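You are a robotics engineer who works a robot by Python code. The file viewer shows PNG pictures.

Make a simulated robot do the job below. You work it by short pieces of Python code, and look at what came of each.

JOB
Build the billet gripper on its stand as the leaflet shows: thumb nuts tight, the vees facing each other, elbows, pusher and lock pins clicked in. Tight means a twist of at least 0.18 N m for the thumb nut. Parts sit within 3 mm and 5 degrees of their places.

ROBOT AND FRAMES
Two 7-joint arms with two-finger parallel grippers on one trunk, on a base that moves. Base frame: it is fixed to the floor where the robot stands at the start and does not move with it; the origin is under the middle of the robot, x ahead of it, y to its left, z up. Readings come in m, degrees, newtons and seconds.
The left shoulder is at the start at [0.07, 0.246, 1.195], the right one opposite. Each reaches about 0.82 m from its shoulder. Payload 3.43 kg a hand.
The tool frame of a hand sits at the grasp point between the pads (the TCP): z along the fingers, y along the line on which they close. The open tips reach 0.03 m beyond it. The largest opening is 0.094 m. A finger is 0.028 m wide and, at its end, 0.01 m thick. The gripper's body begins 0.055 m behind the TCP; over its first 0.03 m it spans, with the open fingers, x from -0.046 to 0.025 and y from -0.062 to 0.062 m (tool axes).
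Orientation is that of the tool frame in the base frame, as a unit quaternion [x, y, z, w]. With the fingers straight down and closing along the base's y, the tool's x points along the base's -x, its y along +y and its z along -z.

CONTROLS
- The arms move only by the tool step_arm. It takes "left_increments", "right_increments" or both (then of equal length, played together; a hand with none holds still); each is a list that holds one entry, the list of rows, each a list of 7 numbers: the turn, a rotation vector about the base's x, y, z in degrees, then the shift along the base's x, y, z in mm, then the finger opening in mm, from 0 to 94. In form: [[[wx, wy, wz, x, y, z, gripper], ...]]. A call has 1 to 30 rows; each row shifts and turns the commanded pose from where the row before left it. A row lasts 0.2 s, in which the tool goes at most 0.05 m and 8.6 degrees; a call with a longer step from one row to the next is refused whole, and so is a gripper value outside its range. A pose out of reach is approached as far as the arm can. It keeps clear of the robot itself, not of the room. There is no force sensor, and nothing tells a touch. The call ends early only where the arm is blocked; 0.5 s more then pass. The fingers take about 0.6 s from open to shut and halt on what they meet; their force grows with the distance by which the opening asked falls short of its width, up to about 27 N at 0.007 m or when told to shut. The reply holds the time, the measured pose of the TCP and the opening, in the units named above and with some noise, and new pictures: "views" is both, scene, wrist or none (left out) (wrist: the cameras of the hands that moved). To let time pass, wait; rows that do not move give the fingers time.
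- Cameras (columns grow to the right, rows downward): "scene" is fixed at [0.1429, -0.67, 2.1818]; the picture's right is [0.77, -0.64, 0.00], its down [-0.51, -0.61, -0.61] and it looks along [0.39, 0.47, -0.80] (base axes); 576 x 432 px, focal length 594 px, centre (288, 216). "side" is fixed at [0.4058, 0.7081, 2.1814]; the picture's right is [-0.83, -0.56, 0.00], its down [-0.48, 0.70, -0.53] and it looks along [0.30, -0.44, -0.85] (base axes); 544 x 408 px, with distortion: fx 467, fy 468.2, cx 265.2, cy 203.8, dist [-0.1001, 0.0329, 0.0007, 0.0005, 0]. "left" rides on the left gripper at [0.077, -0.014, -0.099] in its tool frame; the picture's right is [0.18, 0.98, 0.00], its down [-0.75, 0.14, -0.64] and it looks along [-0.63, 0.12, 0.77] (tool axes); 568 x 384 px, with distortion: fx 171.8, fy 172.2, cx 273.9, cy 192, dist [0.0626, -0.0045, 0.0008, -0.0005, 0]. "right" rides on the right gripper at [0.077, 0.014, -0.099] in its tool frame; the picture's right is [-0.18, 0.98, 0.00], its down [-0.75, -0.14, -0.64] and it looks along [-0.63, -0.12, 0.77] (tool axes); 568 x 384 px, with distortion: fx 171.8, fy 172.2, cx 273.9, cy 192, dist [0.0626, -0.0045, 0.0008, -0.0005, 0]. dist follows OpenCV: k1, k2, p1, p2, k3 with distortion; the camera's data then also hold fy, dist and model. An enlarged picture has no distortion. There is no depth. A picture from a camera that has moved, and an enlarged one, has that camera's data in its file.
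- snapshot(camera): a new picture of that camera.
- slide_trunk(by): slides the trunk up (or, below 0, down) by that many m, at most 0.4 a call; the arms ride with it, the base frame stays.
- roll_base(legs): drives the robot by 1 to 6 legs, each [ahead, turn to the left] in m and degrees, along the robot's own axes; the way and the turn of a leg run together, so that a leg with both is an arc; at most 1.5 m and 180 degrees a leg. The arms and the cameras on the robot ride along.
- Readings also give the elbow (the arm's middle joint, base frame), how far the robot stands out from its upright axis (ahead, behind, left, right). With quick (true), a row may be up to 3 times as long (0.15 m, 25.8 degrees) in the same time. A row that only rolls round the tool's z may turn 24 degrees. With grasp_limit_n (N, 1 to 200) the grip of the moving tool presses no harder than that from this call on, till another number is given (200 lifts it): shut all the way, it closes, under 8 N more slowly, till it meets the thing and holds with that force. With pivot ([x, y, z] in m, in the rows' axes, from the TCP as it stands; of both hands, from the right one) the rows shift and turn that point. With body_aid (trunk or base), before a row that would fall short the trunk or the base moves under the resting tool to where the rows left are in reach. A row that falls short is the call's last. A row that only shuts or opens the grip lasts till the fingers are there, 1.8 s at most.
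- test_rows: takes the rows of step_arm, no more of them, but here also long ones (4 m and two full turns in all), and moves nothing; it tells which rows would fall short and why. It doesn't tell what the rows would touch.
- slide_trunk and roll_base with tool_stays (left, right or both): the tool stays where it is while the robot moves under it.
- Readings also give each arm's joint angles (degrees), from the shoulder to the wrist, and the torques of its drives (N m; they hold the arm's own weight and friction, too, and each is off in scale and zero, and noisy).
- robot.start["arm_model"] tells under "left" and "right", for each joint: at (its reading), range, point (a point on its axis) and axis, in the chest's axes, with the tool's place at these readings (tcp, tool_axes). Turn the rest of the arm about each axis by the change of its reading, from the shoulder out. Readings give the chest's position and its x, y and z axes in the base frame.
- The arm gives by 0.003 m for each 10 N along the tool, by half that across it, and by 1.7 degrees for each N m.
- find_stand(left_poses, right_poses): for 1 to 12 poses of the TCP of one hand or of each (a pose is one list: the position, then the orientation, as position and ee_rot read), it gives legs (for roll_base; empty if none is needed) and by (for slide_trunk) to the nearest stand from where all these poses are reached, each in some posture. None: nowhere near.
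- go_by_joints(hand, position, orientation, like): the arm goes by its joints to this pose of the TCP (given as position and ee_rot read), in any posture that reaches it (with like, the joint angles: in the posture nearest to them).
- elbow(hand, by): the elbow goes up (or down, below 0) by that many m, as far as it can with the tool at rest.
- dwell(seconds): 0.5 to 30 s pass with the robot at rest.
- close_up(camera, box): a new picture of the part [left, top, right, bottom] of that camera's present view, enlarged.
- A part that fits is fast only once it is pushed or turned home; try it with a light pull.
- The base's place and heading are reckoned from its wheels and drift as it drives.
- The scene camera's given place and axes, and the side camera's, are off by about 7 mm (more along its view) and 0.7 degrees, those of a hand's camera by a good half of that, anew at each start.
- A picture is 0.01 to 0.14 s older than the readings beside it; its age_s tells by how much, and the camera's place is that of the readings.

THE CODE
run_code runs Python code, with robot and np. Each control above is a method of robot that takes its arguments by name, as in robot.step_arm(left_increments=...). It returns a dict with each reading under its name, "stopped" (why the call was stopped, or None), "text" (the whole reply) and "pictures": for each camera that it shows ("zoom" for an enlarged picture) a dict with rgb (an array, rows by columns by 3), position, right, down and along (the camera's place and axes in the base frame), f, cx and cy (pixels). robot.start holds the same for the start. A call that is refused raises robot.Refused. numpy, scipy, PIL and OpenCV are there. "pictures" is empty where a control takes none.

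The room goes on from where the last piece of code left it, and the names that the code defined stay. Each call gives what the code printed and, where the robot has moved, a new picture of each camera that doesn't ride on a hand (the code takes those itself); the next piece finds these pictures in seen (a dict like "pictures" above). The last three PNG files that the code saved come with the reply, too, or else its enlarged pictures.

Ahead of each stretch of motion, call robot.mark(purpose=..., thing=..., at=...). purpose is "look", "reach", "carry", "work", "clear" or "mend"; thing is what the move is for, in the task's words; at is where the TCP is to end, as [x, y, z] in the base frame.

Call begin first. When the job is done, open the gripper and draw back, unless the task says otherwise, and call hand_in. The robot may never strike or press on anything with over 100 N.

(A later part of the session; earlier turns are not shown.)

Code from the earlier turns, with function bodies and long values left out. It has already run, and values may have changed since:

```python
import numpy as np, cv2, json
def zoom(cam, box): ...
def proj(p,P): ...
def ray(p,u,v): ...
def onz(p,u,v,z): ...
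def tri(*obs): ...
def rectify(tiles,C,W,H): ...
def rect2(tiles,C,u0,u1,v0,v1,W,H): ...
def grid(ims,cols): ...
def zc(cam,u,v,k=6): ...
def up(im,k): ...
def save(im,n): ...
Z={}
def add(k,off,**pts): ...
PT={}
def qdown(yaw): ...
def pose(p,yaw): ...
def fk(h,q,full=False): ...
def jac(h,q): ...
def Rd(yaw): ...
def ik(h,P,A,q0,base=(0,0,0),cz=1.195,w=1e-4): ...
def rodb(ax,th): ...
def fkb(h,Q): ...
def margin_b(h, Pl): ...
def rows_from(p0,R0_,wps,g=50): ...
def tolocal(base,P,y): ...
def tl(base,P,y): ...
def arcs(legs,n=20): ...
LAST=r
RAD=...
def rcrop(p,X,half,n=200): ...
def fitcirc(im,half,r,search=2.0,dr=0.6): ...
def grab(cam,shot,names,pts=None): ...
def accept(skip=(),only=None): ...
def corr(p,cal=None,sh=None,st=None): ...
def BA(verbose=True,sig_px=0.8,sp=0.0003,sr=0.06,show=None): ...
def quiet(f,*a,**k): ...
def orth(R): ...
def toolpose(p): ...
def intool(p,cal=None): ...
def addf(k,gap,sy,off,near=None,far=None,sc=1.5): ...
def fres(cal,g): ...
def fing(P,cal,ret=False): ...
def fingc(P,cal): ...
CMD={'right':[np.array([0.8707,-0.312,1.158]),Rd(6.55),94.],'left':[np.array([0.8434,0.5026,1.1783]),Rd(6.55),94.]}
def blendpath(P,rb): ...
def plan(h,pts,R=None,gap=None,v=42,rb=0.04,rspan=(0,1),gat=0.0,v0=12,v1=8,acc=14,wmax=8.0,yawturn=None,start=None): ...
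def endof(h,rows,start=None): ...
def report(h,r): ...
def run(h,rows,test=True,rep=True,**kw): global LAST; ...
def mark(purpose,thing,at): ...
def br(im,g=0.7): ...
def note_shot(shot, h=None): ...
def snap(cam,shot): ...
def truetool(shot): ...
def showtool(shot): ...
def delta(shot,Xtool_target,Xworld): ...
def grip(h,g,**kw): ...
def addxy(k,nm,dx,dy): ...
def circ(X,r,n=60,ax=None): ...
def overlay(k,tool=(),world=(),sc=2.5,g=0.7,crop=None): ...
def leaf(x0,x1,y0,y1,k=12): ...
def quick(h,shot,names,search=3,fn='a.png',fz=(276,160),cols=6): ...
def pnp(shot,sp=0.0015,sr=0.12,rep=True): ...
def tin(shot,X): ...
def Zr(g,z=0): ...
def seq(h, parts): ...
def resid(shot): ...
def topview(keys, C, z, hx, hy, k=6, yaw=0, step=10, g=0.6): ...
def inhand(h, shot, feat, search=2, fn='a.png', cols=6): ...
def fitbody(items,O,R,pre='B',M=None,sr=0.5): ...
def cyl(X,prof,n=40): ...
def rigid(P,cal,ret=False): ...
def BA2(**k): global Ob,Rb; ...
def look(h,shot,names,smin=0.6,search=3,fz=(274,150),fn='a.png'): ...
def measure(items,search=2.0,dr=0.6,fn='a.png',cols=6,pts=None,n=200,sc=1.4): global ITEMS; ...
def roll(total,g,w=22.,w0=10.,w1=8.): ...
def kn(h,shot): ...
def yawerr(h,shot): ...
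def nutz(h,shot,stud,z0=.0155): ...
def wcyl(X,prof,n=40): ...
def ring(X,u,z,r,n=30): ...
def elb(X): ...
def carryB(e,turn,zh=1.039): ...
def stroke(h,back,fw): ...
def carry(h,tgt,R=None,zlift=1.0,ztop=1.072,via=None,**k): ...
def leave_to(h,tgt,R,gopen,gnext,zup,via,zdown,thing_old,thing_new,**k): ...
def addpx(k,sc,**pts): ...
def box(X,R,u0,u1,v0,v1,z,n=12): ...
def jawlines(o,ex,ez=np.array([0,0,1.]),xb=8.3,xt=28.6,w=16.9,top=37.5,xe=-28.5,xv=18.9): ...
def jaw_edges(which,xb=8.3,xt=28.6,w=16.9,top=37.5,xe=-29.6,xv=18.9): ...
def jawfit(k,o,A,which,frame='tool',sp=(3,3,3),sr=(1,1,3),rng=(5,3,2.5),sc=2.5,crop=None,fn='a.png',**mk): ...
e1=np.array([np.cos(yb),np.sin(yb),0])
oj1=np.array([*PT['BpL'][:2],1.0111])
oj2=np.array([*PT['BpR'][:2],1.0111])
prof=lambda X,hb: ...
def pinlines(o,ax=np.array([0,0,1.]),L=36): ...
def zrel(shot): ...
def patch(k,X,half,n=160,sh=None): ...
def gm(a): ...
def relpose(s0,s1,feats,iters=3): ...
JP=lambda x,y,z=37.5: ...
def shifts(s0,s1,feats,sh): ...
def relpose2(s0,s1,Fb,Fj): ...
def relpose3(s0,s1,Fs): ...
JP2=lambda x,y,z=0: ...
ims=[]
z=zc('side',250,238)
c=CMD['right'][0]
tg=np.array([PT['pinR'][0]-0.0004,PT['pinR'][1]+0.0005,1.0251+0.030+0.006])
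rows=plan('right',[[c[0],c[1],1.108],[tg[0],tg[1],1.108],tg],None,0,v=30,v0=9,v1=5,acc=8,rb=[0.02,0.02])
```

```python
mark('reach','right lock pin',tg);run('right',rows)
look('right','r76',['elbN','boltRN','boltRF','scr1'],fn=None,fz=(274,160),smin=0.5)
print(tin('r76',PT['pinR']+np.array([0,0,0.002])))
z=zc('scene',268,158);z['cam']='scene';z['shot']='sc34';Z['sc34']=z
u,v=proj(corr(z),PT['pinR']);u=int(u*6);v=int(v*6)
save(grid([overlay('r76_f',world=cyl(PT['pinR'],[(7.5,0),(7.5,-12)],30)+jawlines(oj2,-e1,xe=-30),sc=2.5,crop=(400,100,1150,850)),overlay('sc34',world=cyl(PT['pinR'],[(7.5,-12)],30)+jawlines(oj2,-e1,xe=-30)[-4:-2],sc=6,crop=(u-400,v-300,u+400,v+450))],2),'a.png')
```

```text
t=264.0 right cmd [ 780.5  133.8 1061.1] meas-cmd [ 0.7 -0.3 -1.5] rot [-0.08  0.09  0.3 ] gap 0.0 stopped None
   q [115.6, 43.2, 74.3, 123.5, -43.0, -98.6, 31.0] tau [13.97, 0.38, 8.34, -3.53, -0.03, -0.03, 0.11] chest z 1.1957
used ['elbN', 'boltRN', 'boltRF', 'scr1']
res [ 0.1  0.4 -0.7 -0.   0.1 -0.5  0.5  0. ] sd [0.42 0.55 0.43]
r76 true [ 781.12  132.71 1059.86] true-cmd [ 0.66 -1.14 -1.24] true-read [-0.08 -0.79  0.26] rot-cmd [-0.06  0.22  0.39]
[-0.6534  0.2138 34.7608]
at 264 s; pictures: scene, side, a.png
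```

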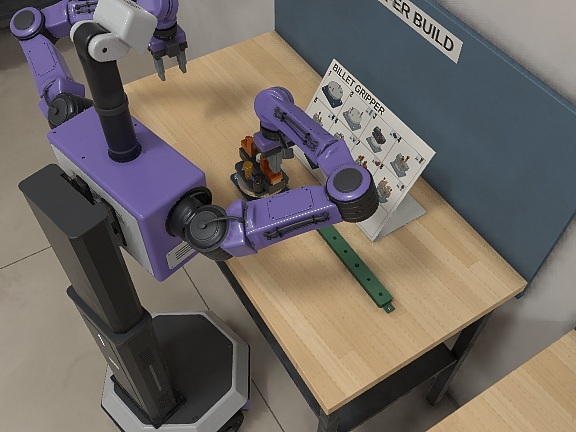

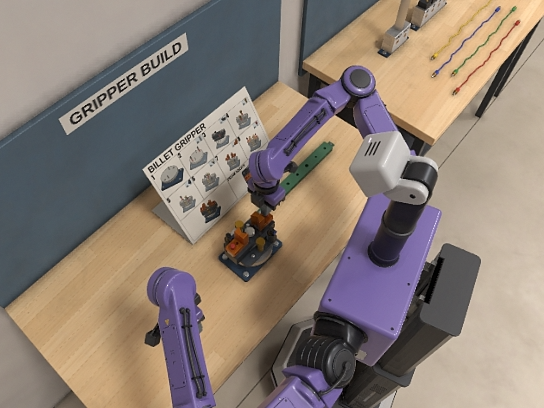

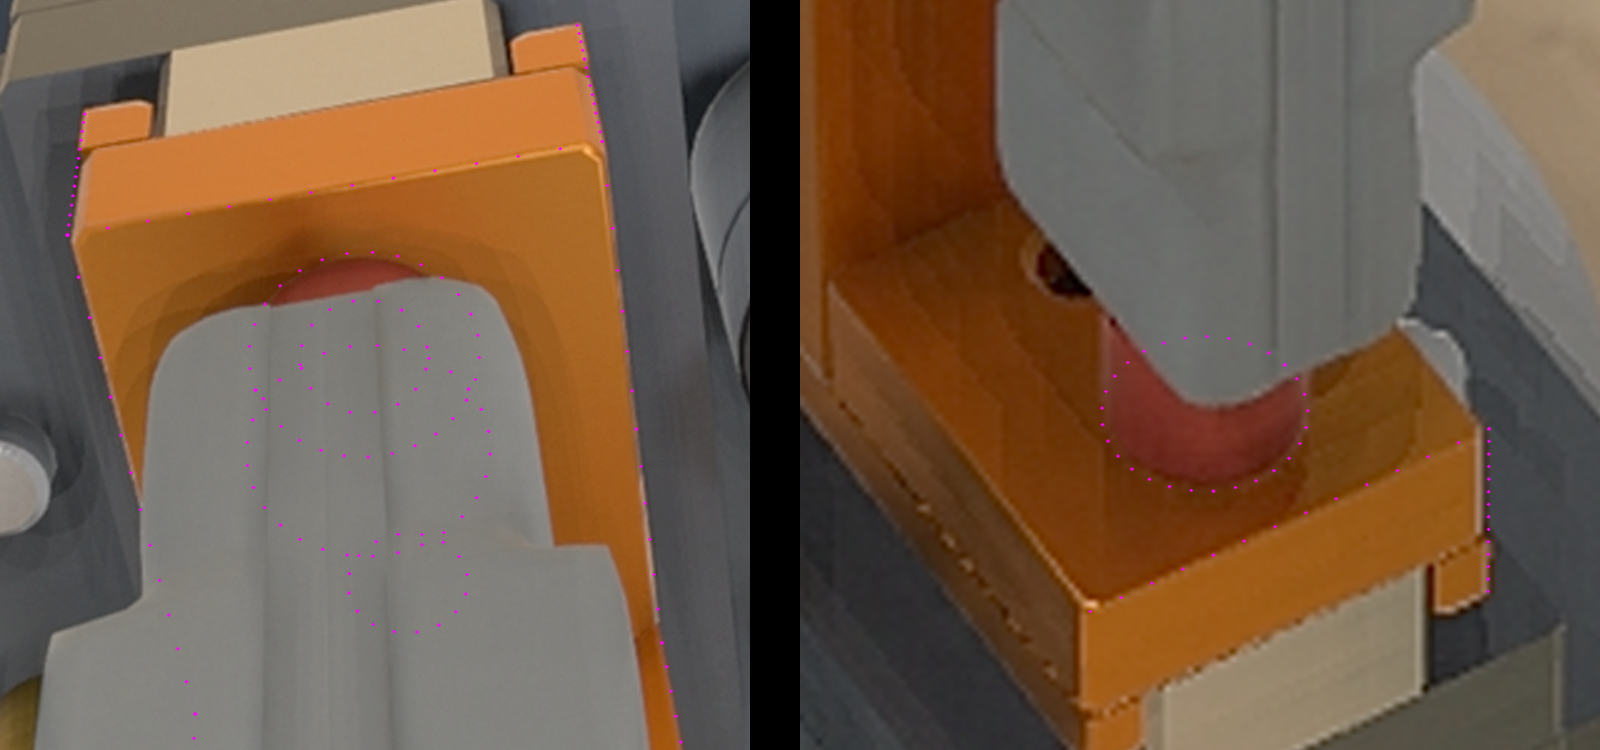

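```python
mark('work','right lock pin',[0.7805,0.1338,1.056])
run('right',[Zr(0,-3.5),Zr(0,-3.6),Zr(0,-3.6),Zr(0,-3.6),Zr(0),Zr(0)])
look('right','r77',['elbN','boltRN','boltRF','scr1'],fn=None,fz=(274,160),smin=0.5)
print(tin('r77',PT['pinR']+np.array([0,0,0.002])))
z=zc('scene',268,158);z['cam']='scene';z['shot']='sc35';Z['sc35']=z
u,v=proj(corr(z),PT['pinR']);u=int(u*6);v=int(v*6)
save(grid([overlay('r77_f',world=cyl(PT['pinR'],[(7.5,0),(7.5,-12)],30)+jawlines(oj2,-e1,xe=-30),sc=2.5,crop=(400,100,1150,850)),overlay('sc35',world=cyl(PT['pinR'],[(7.5,-12)],30)+jawlines(oj2,-e1,xe=-30)[-4:-2],sc=6,crop=(u-400,v-300,u+400,v+450))],2),'a.png')
```

```text
t=265.3 right cmd [ 780.5  133.8 1046.8] meas-cmd [ 0.2 -0.5  8.9] rot [ 0.06 -0.25  0.3 ] gap 0.0 stopped None
   q [115.2, 43.2, 73.9, 123.5, -44.2, -97.8, 30.6] tau [6.65, -2.67, 0.57, -1.52, 0.08, 0.1, 0.1] chest z 1.1957
used ['elbN', 'boltRN', 'boltRF', 'scr1']
res [-0.4  0.5  0.4 -0.9 -0.  -0.1  0.2  0.5] sd [0.42 0.54 0.42]
r77 true [ 780.82  133.03 1056.59] true-cmd [ 0.36 -0.82  9.79] true-read [ 0.12 -0.27  0.89] rot-cmd [ 0.09 -0.21  0.32]
[-0.2589  0.1089 31.4925]
at 265 s; pictures: scene, side, a.png
```

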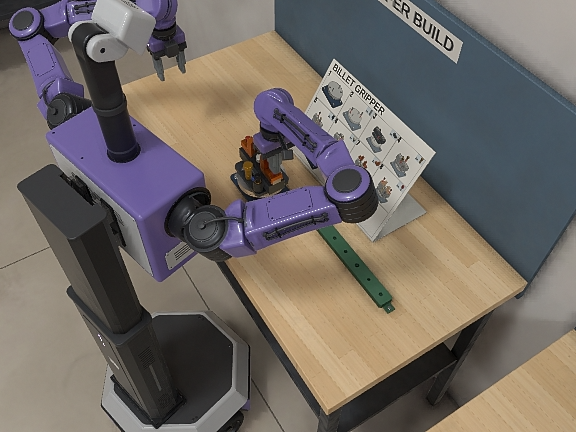

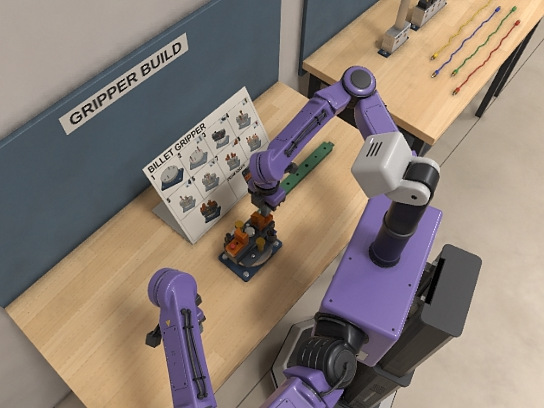

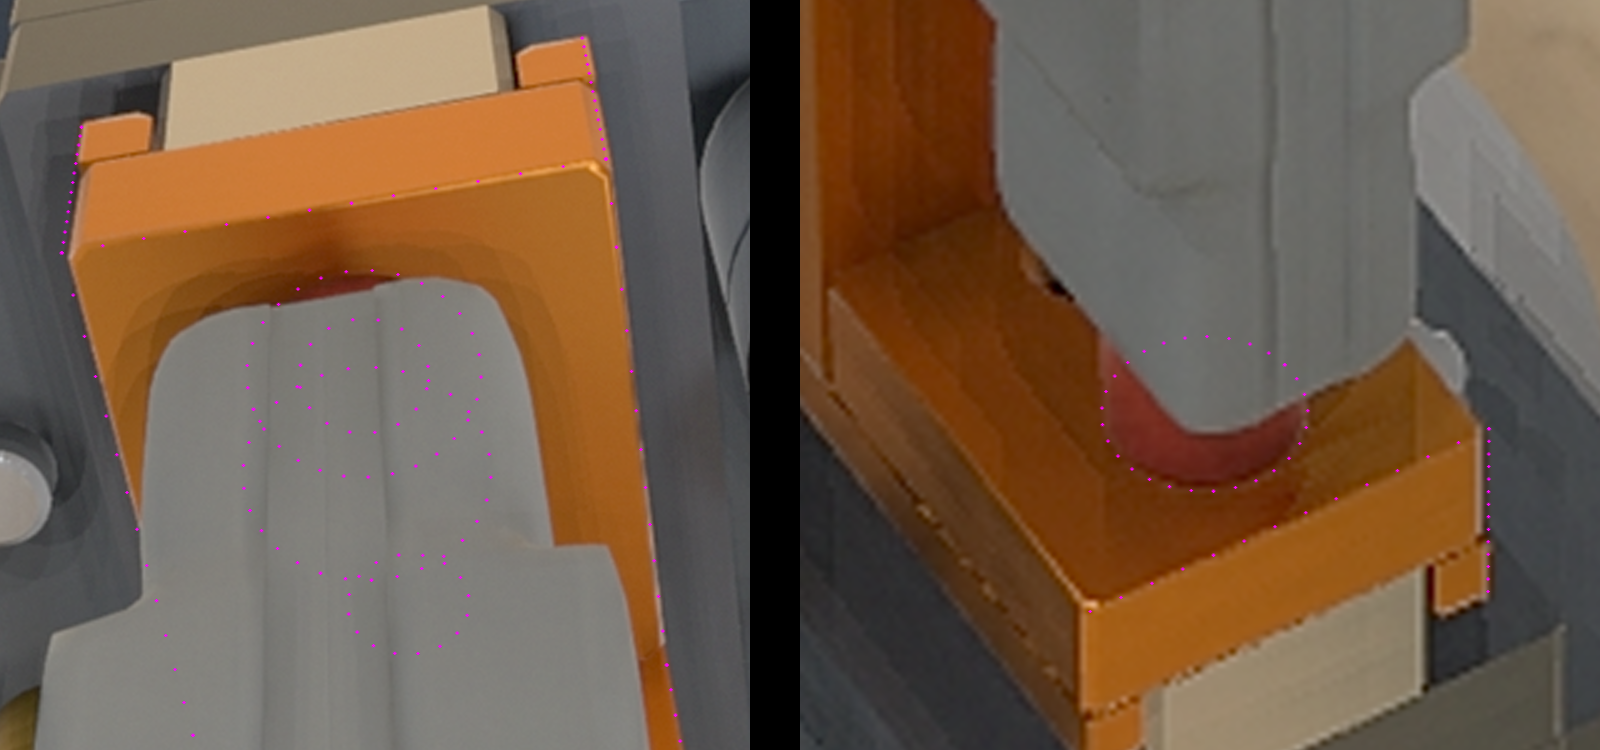

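```python
c=CMD['right'][0];park=np.array([0.76,-0.19,1.13])
rows=plan('right',[[c[0],c[1],1.12],park],None,52,v=44,v0=9,v1=6,acc=10,rb=[0.035],gat=0.12)
print(np.round(np.c_[np.cumsum(np.array(rows)[:,3:6],0)+c*1e3,np.array(rows)[:,6]]))
mark('clear','right lock pin',park);run('right',rows)
z=zc('scene',262,170);z['cam']='scene';z['shot']='scF';Z['scF']=z
z2=zc('side',250,240);z2['cam']='side';z2['shot']='sdF';Z['sdF']=z2
save(up(br(z['rgb'],0.8),2.8),'a.png');save(up(br(z2['rgb'],0.8),2.8),'b.png')
l1=zc('scene',318,155);l2=zc('scene',356,195)
save(grid([up(l1['rgb'],1.5),up(l2['rgb'],1.5)],2),'c.png')
```

```text
[[ 780.  134. 1055.    0.]
 [ 780.  134. 1074.    0.]
 [ 780.  131. 1101.   52.]
 [ 778.  102. 1121.   52.]
 [ 776.   60. 1122.   52.]
 [ 773.   17. 1124.   52.]
 [ 770.  -25. 1125.   52.]
 [ 768.  -67. 1126.   52.]
 [ 765. -109. 1128.   52.]
 [ 763. -144. 1129.   52.]
 [ 761. -169. 1129.   52.]
 [ 760. -184. 1130.   52.]
 [ 760. -190. 1130.   52.]]
t=268.4 right cmd [ 760. -190. 1130.] meas-cmd [ 3.  -1.2 -0.1] rot [-0.08  0.09  0.3 ] gap 52.0 stopped None
   q [133.1, 102.3, 74.3, 125.7, -11.7, -158.4, 20.2] tau [6.5, -7.8, 7.98, -2.43, 0.05, -0.14, 0.11] chest z 1.1949
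at 268 s; pictures: scene, side, a.png, b.png, c.png
```

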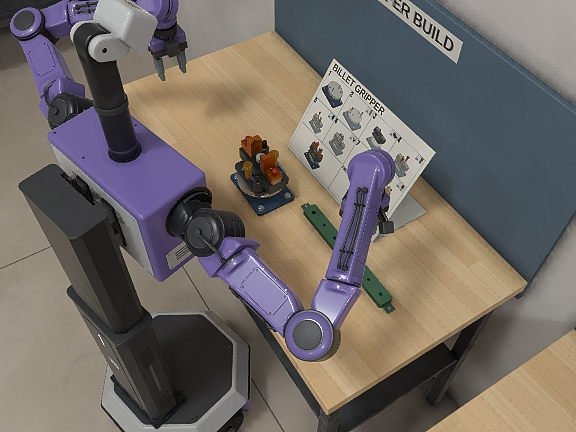

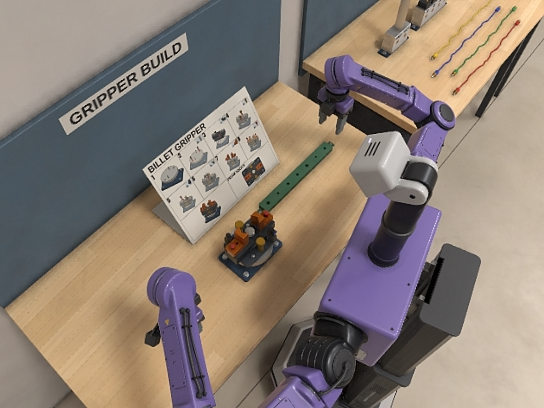

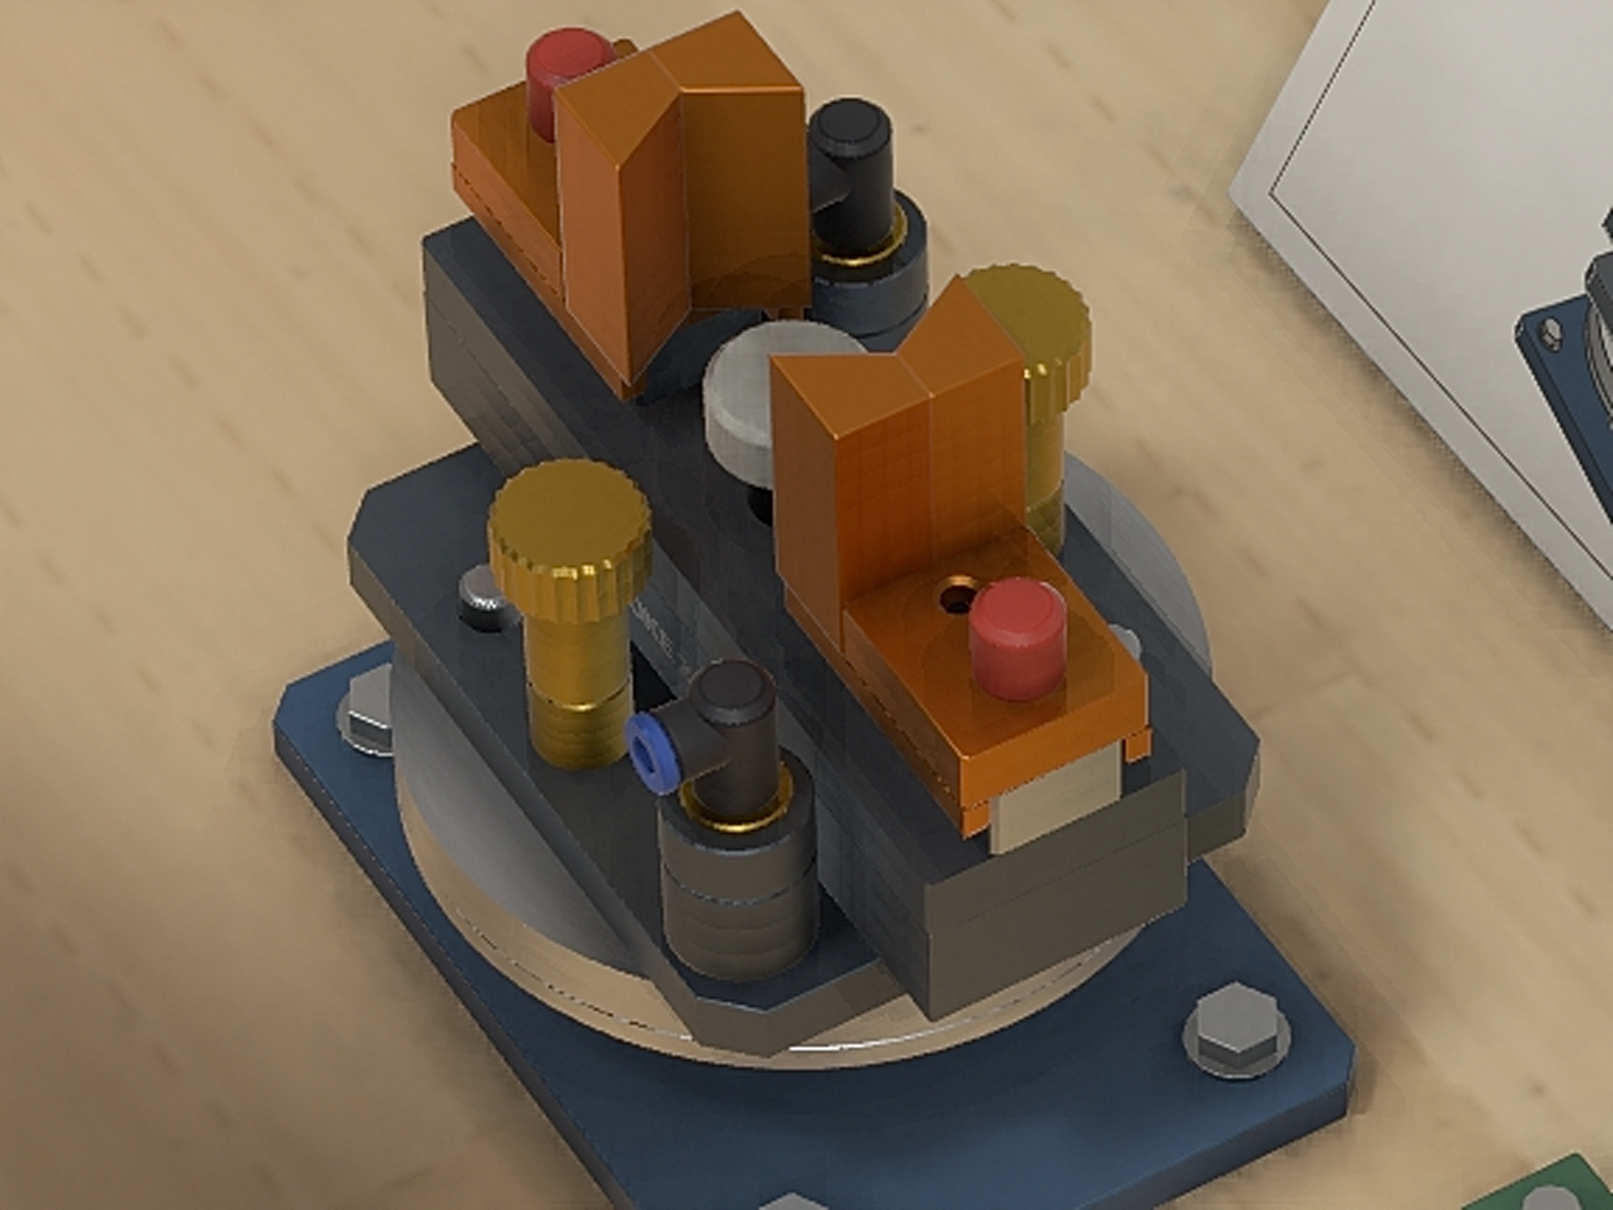

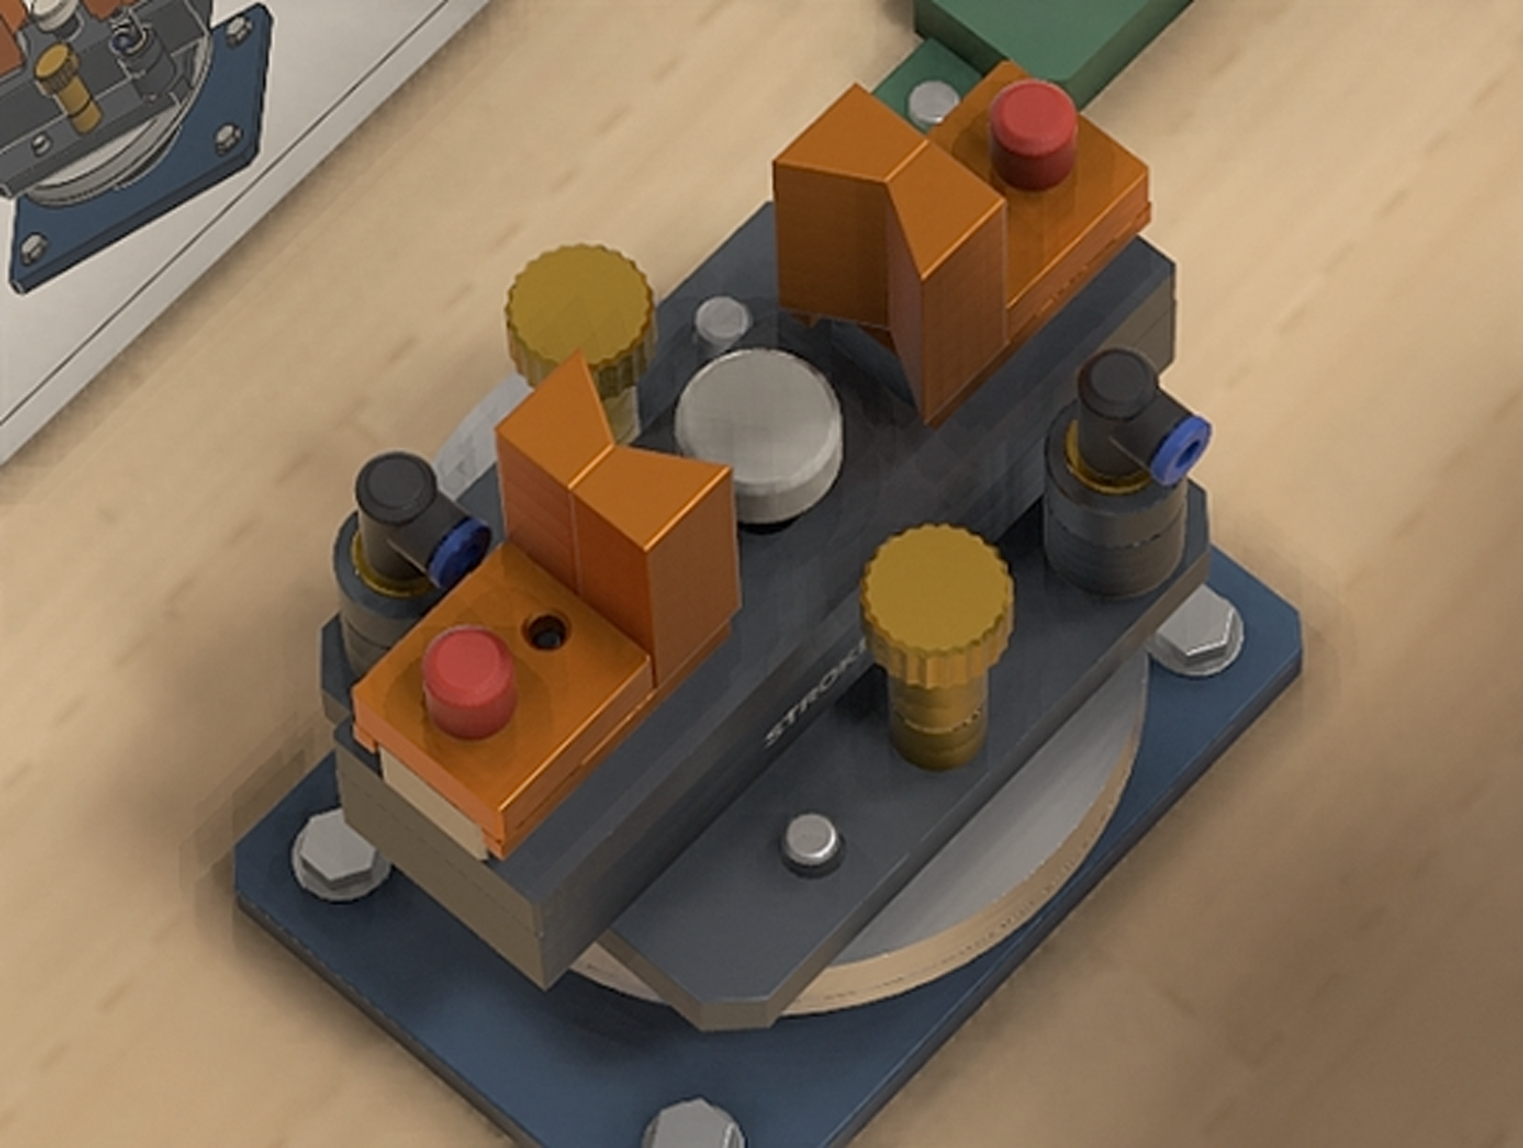

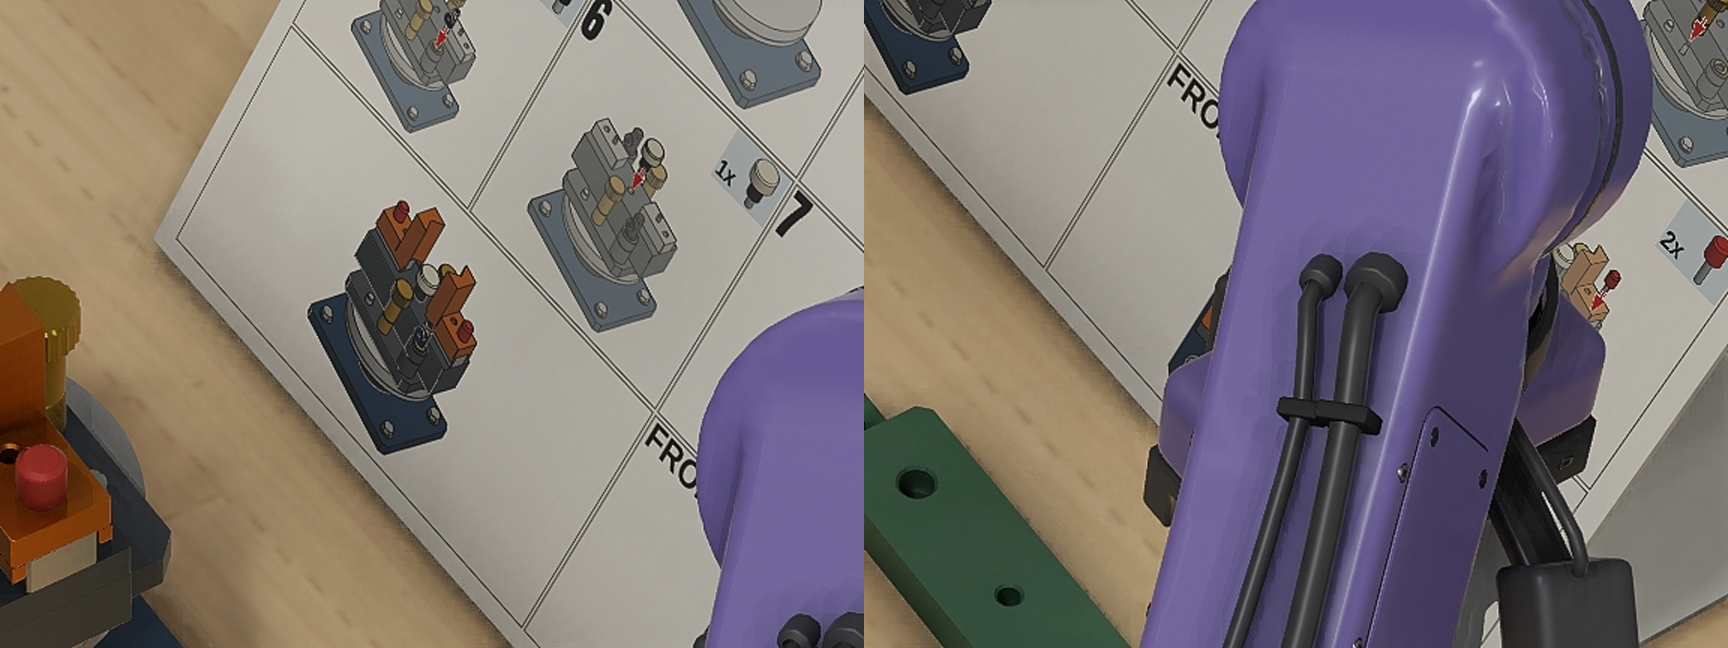

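```python
uu=np.array([np.cos(np.radians(-7.95)),np.sin(np.radians(-7.95)),0]);vv=np.array([-uu[1],uu[0],0])
def outlet(X,L=16.5,dz=-6,r=6.5):
    a=np.linspace(0,6.283,20);C=X-uu*L*1e-3+np.array([0,0,dz*1e-3])
    return [C+1e-3*r*(np.cos(a)[:,None]*vv+np.sin(a)[:,None]*np.array([0,0,1.]))]
W_=jawlines(oj2,-e1,xe=-30)[:5]+jawlines(oj1,e1,xe=-30)[:5]
for n in('pinL','pinR'):W_+=cyl(PT[n],[(7.5,0)],24)
for n in('elbF','elbN'):W_+=cyl(PT[n],[(7,0)],24)+outlet(PT[n])
W_+=cyl(PT['pushT'],[(14.1,0)],30)+cyl(PT['nutA'],[(12,0)],24)+cyl(PT['nutB'],[(12,0)],24)
save(overlay('scF',world=W_,sc=3.6,crop=(500,0,1600,1150)),'a.png')
save(overlay('sdF',world=W_,sc=3.6,crop=(380,50,1640,1050)),'b.png')
# elbow headings from the left hand's earlier overhead picture
ims=[]
for n in('elbF','elbN'):
    k='l24_'+n;X=PT[n]+np.array([0,0,-0.006])-uu*0.007;half=16;N=400
    I=br(rcrop(Z[k],X,half,N)).copy()
    for s in(-6.5,0,6.5):
        pa=[(PT[n]+vv*s*1e-3-uu*t*1e-3-X)*1e3 for t in(0,18)]
        cv2.line(I,*[(int((N-1)/2-p[1]*(N-1)/2/half),int((N-1)/2-p[0]*(N-1)/2/half)) for p in pa],(0,255,0),1,cv2.LINE_AA)
    ims.append(I)
save(up(grid(ims,2),1.8),'c.png')
print(LAST['left_finger_gap'],LAST['right_finger_gap'],LAST['left_position'],LAST['right_position'])
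```

```text
0.0524 0.052 [0.7394, 0.529, 1.1391] [0.763, -0.1912, 1.1299]
at 268 s; pictures: a.png, b.png, c.png
```

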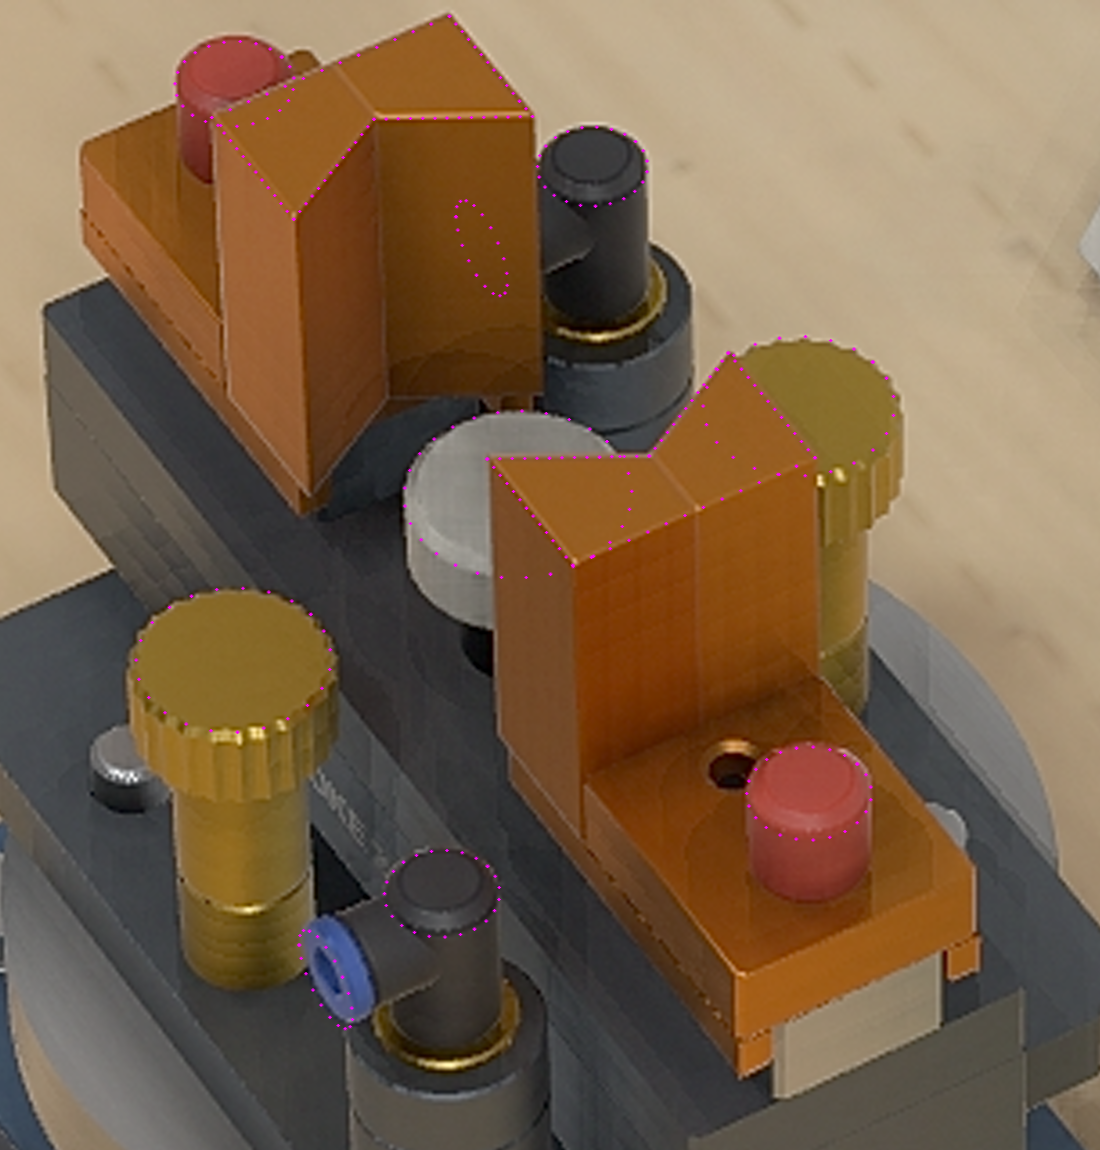

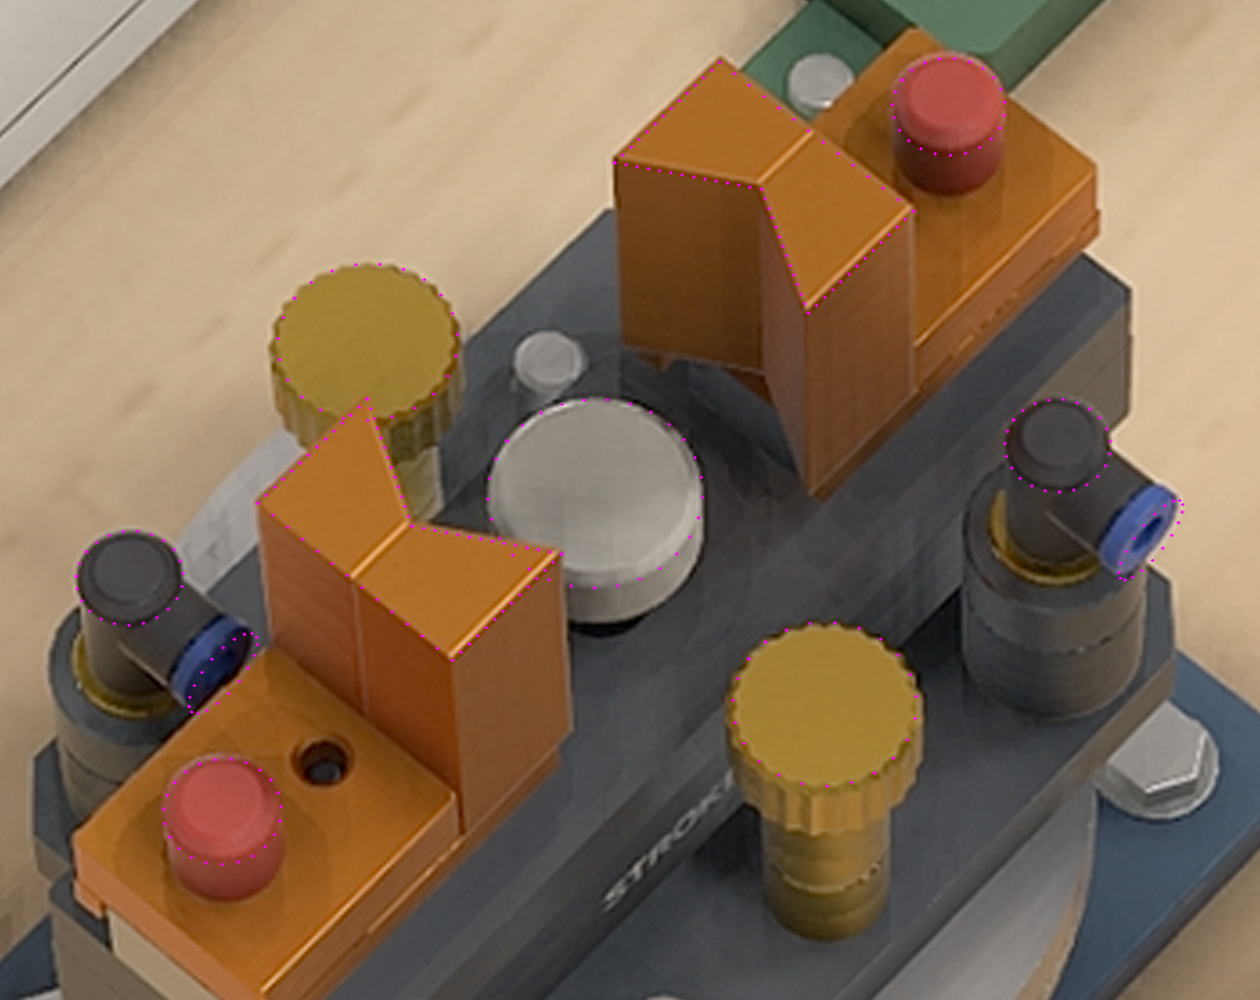

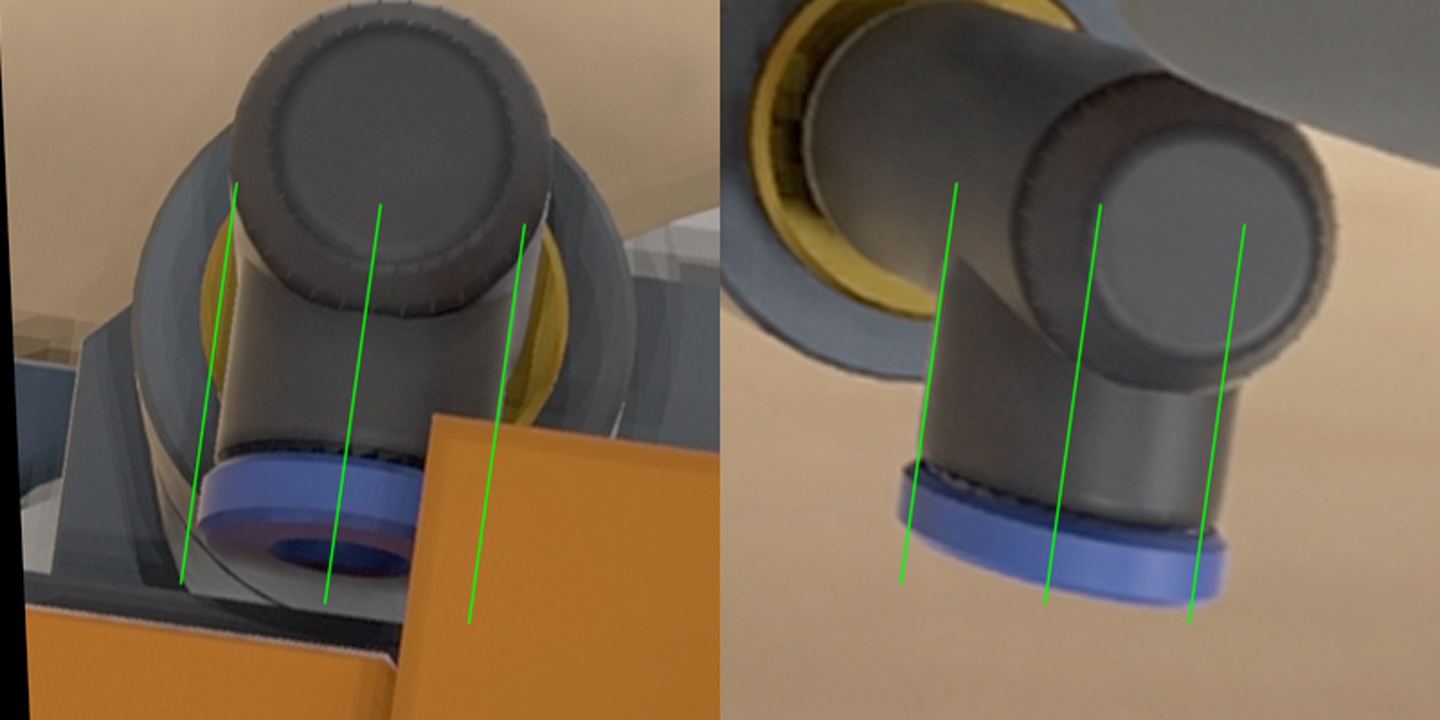

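Request:
hand_in()

```text
Handed in.
```

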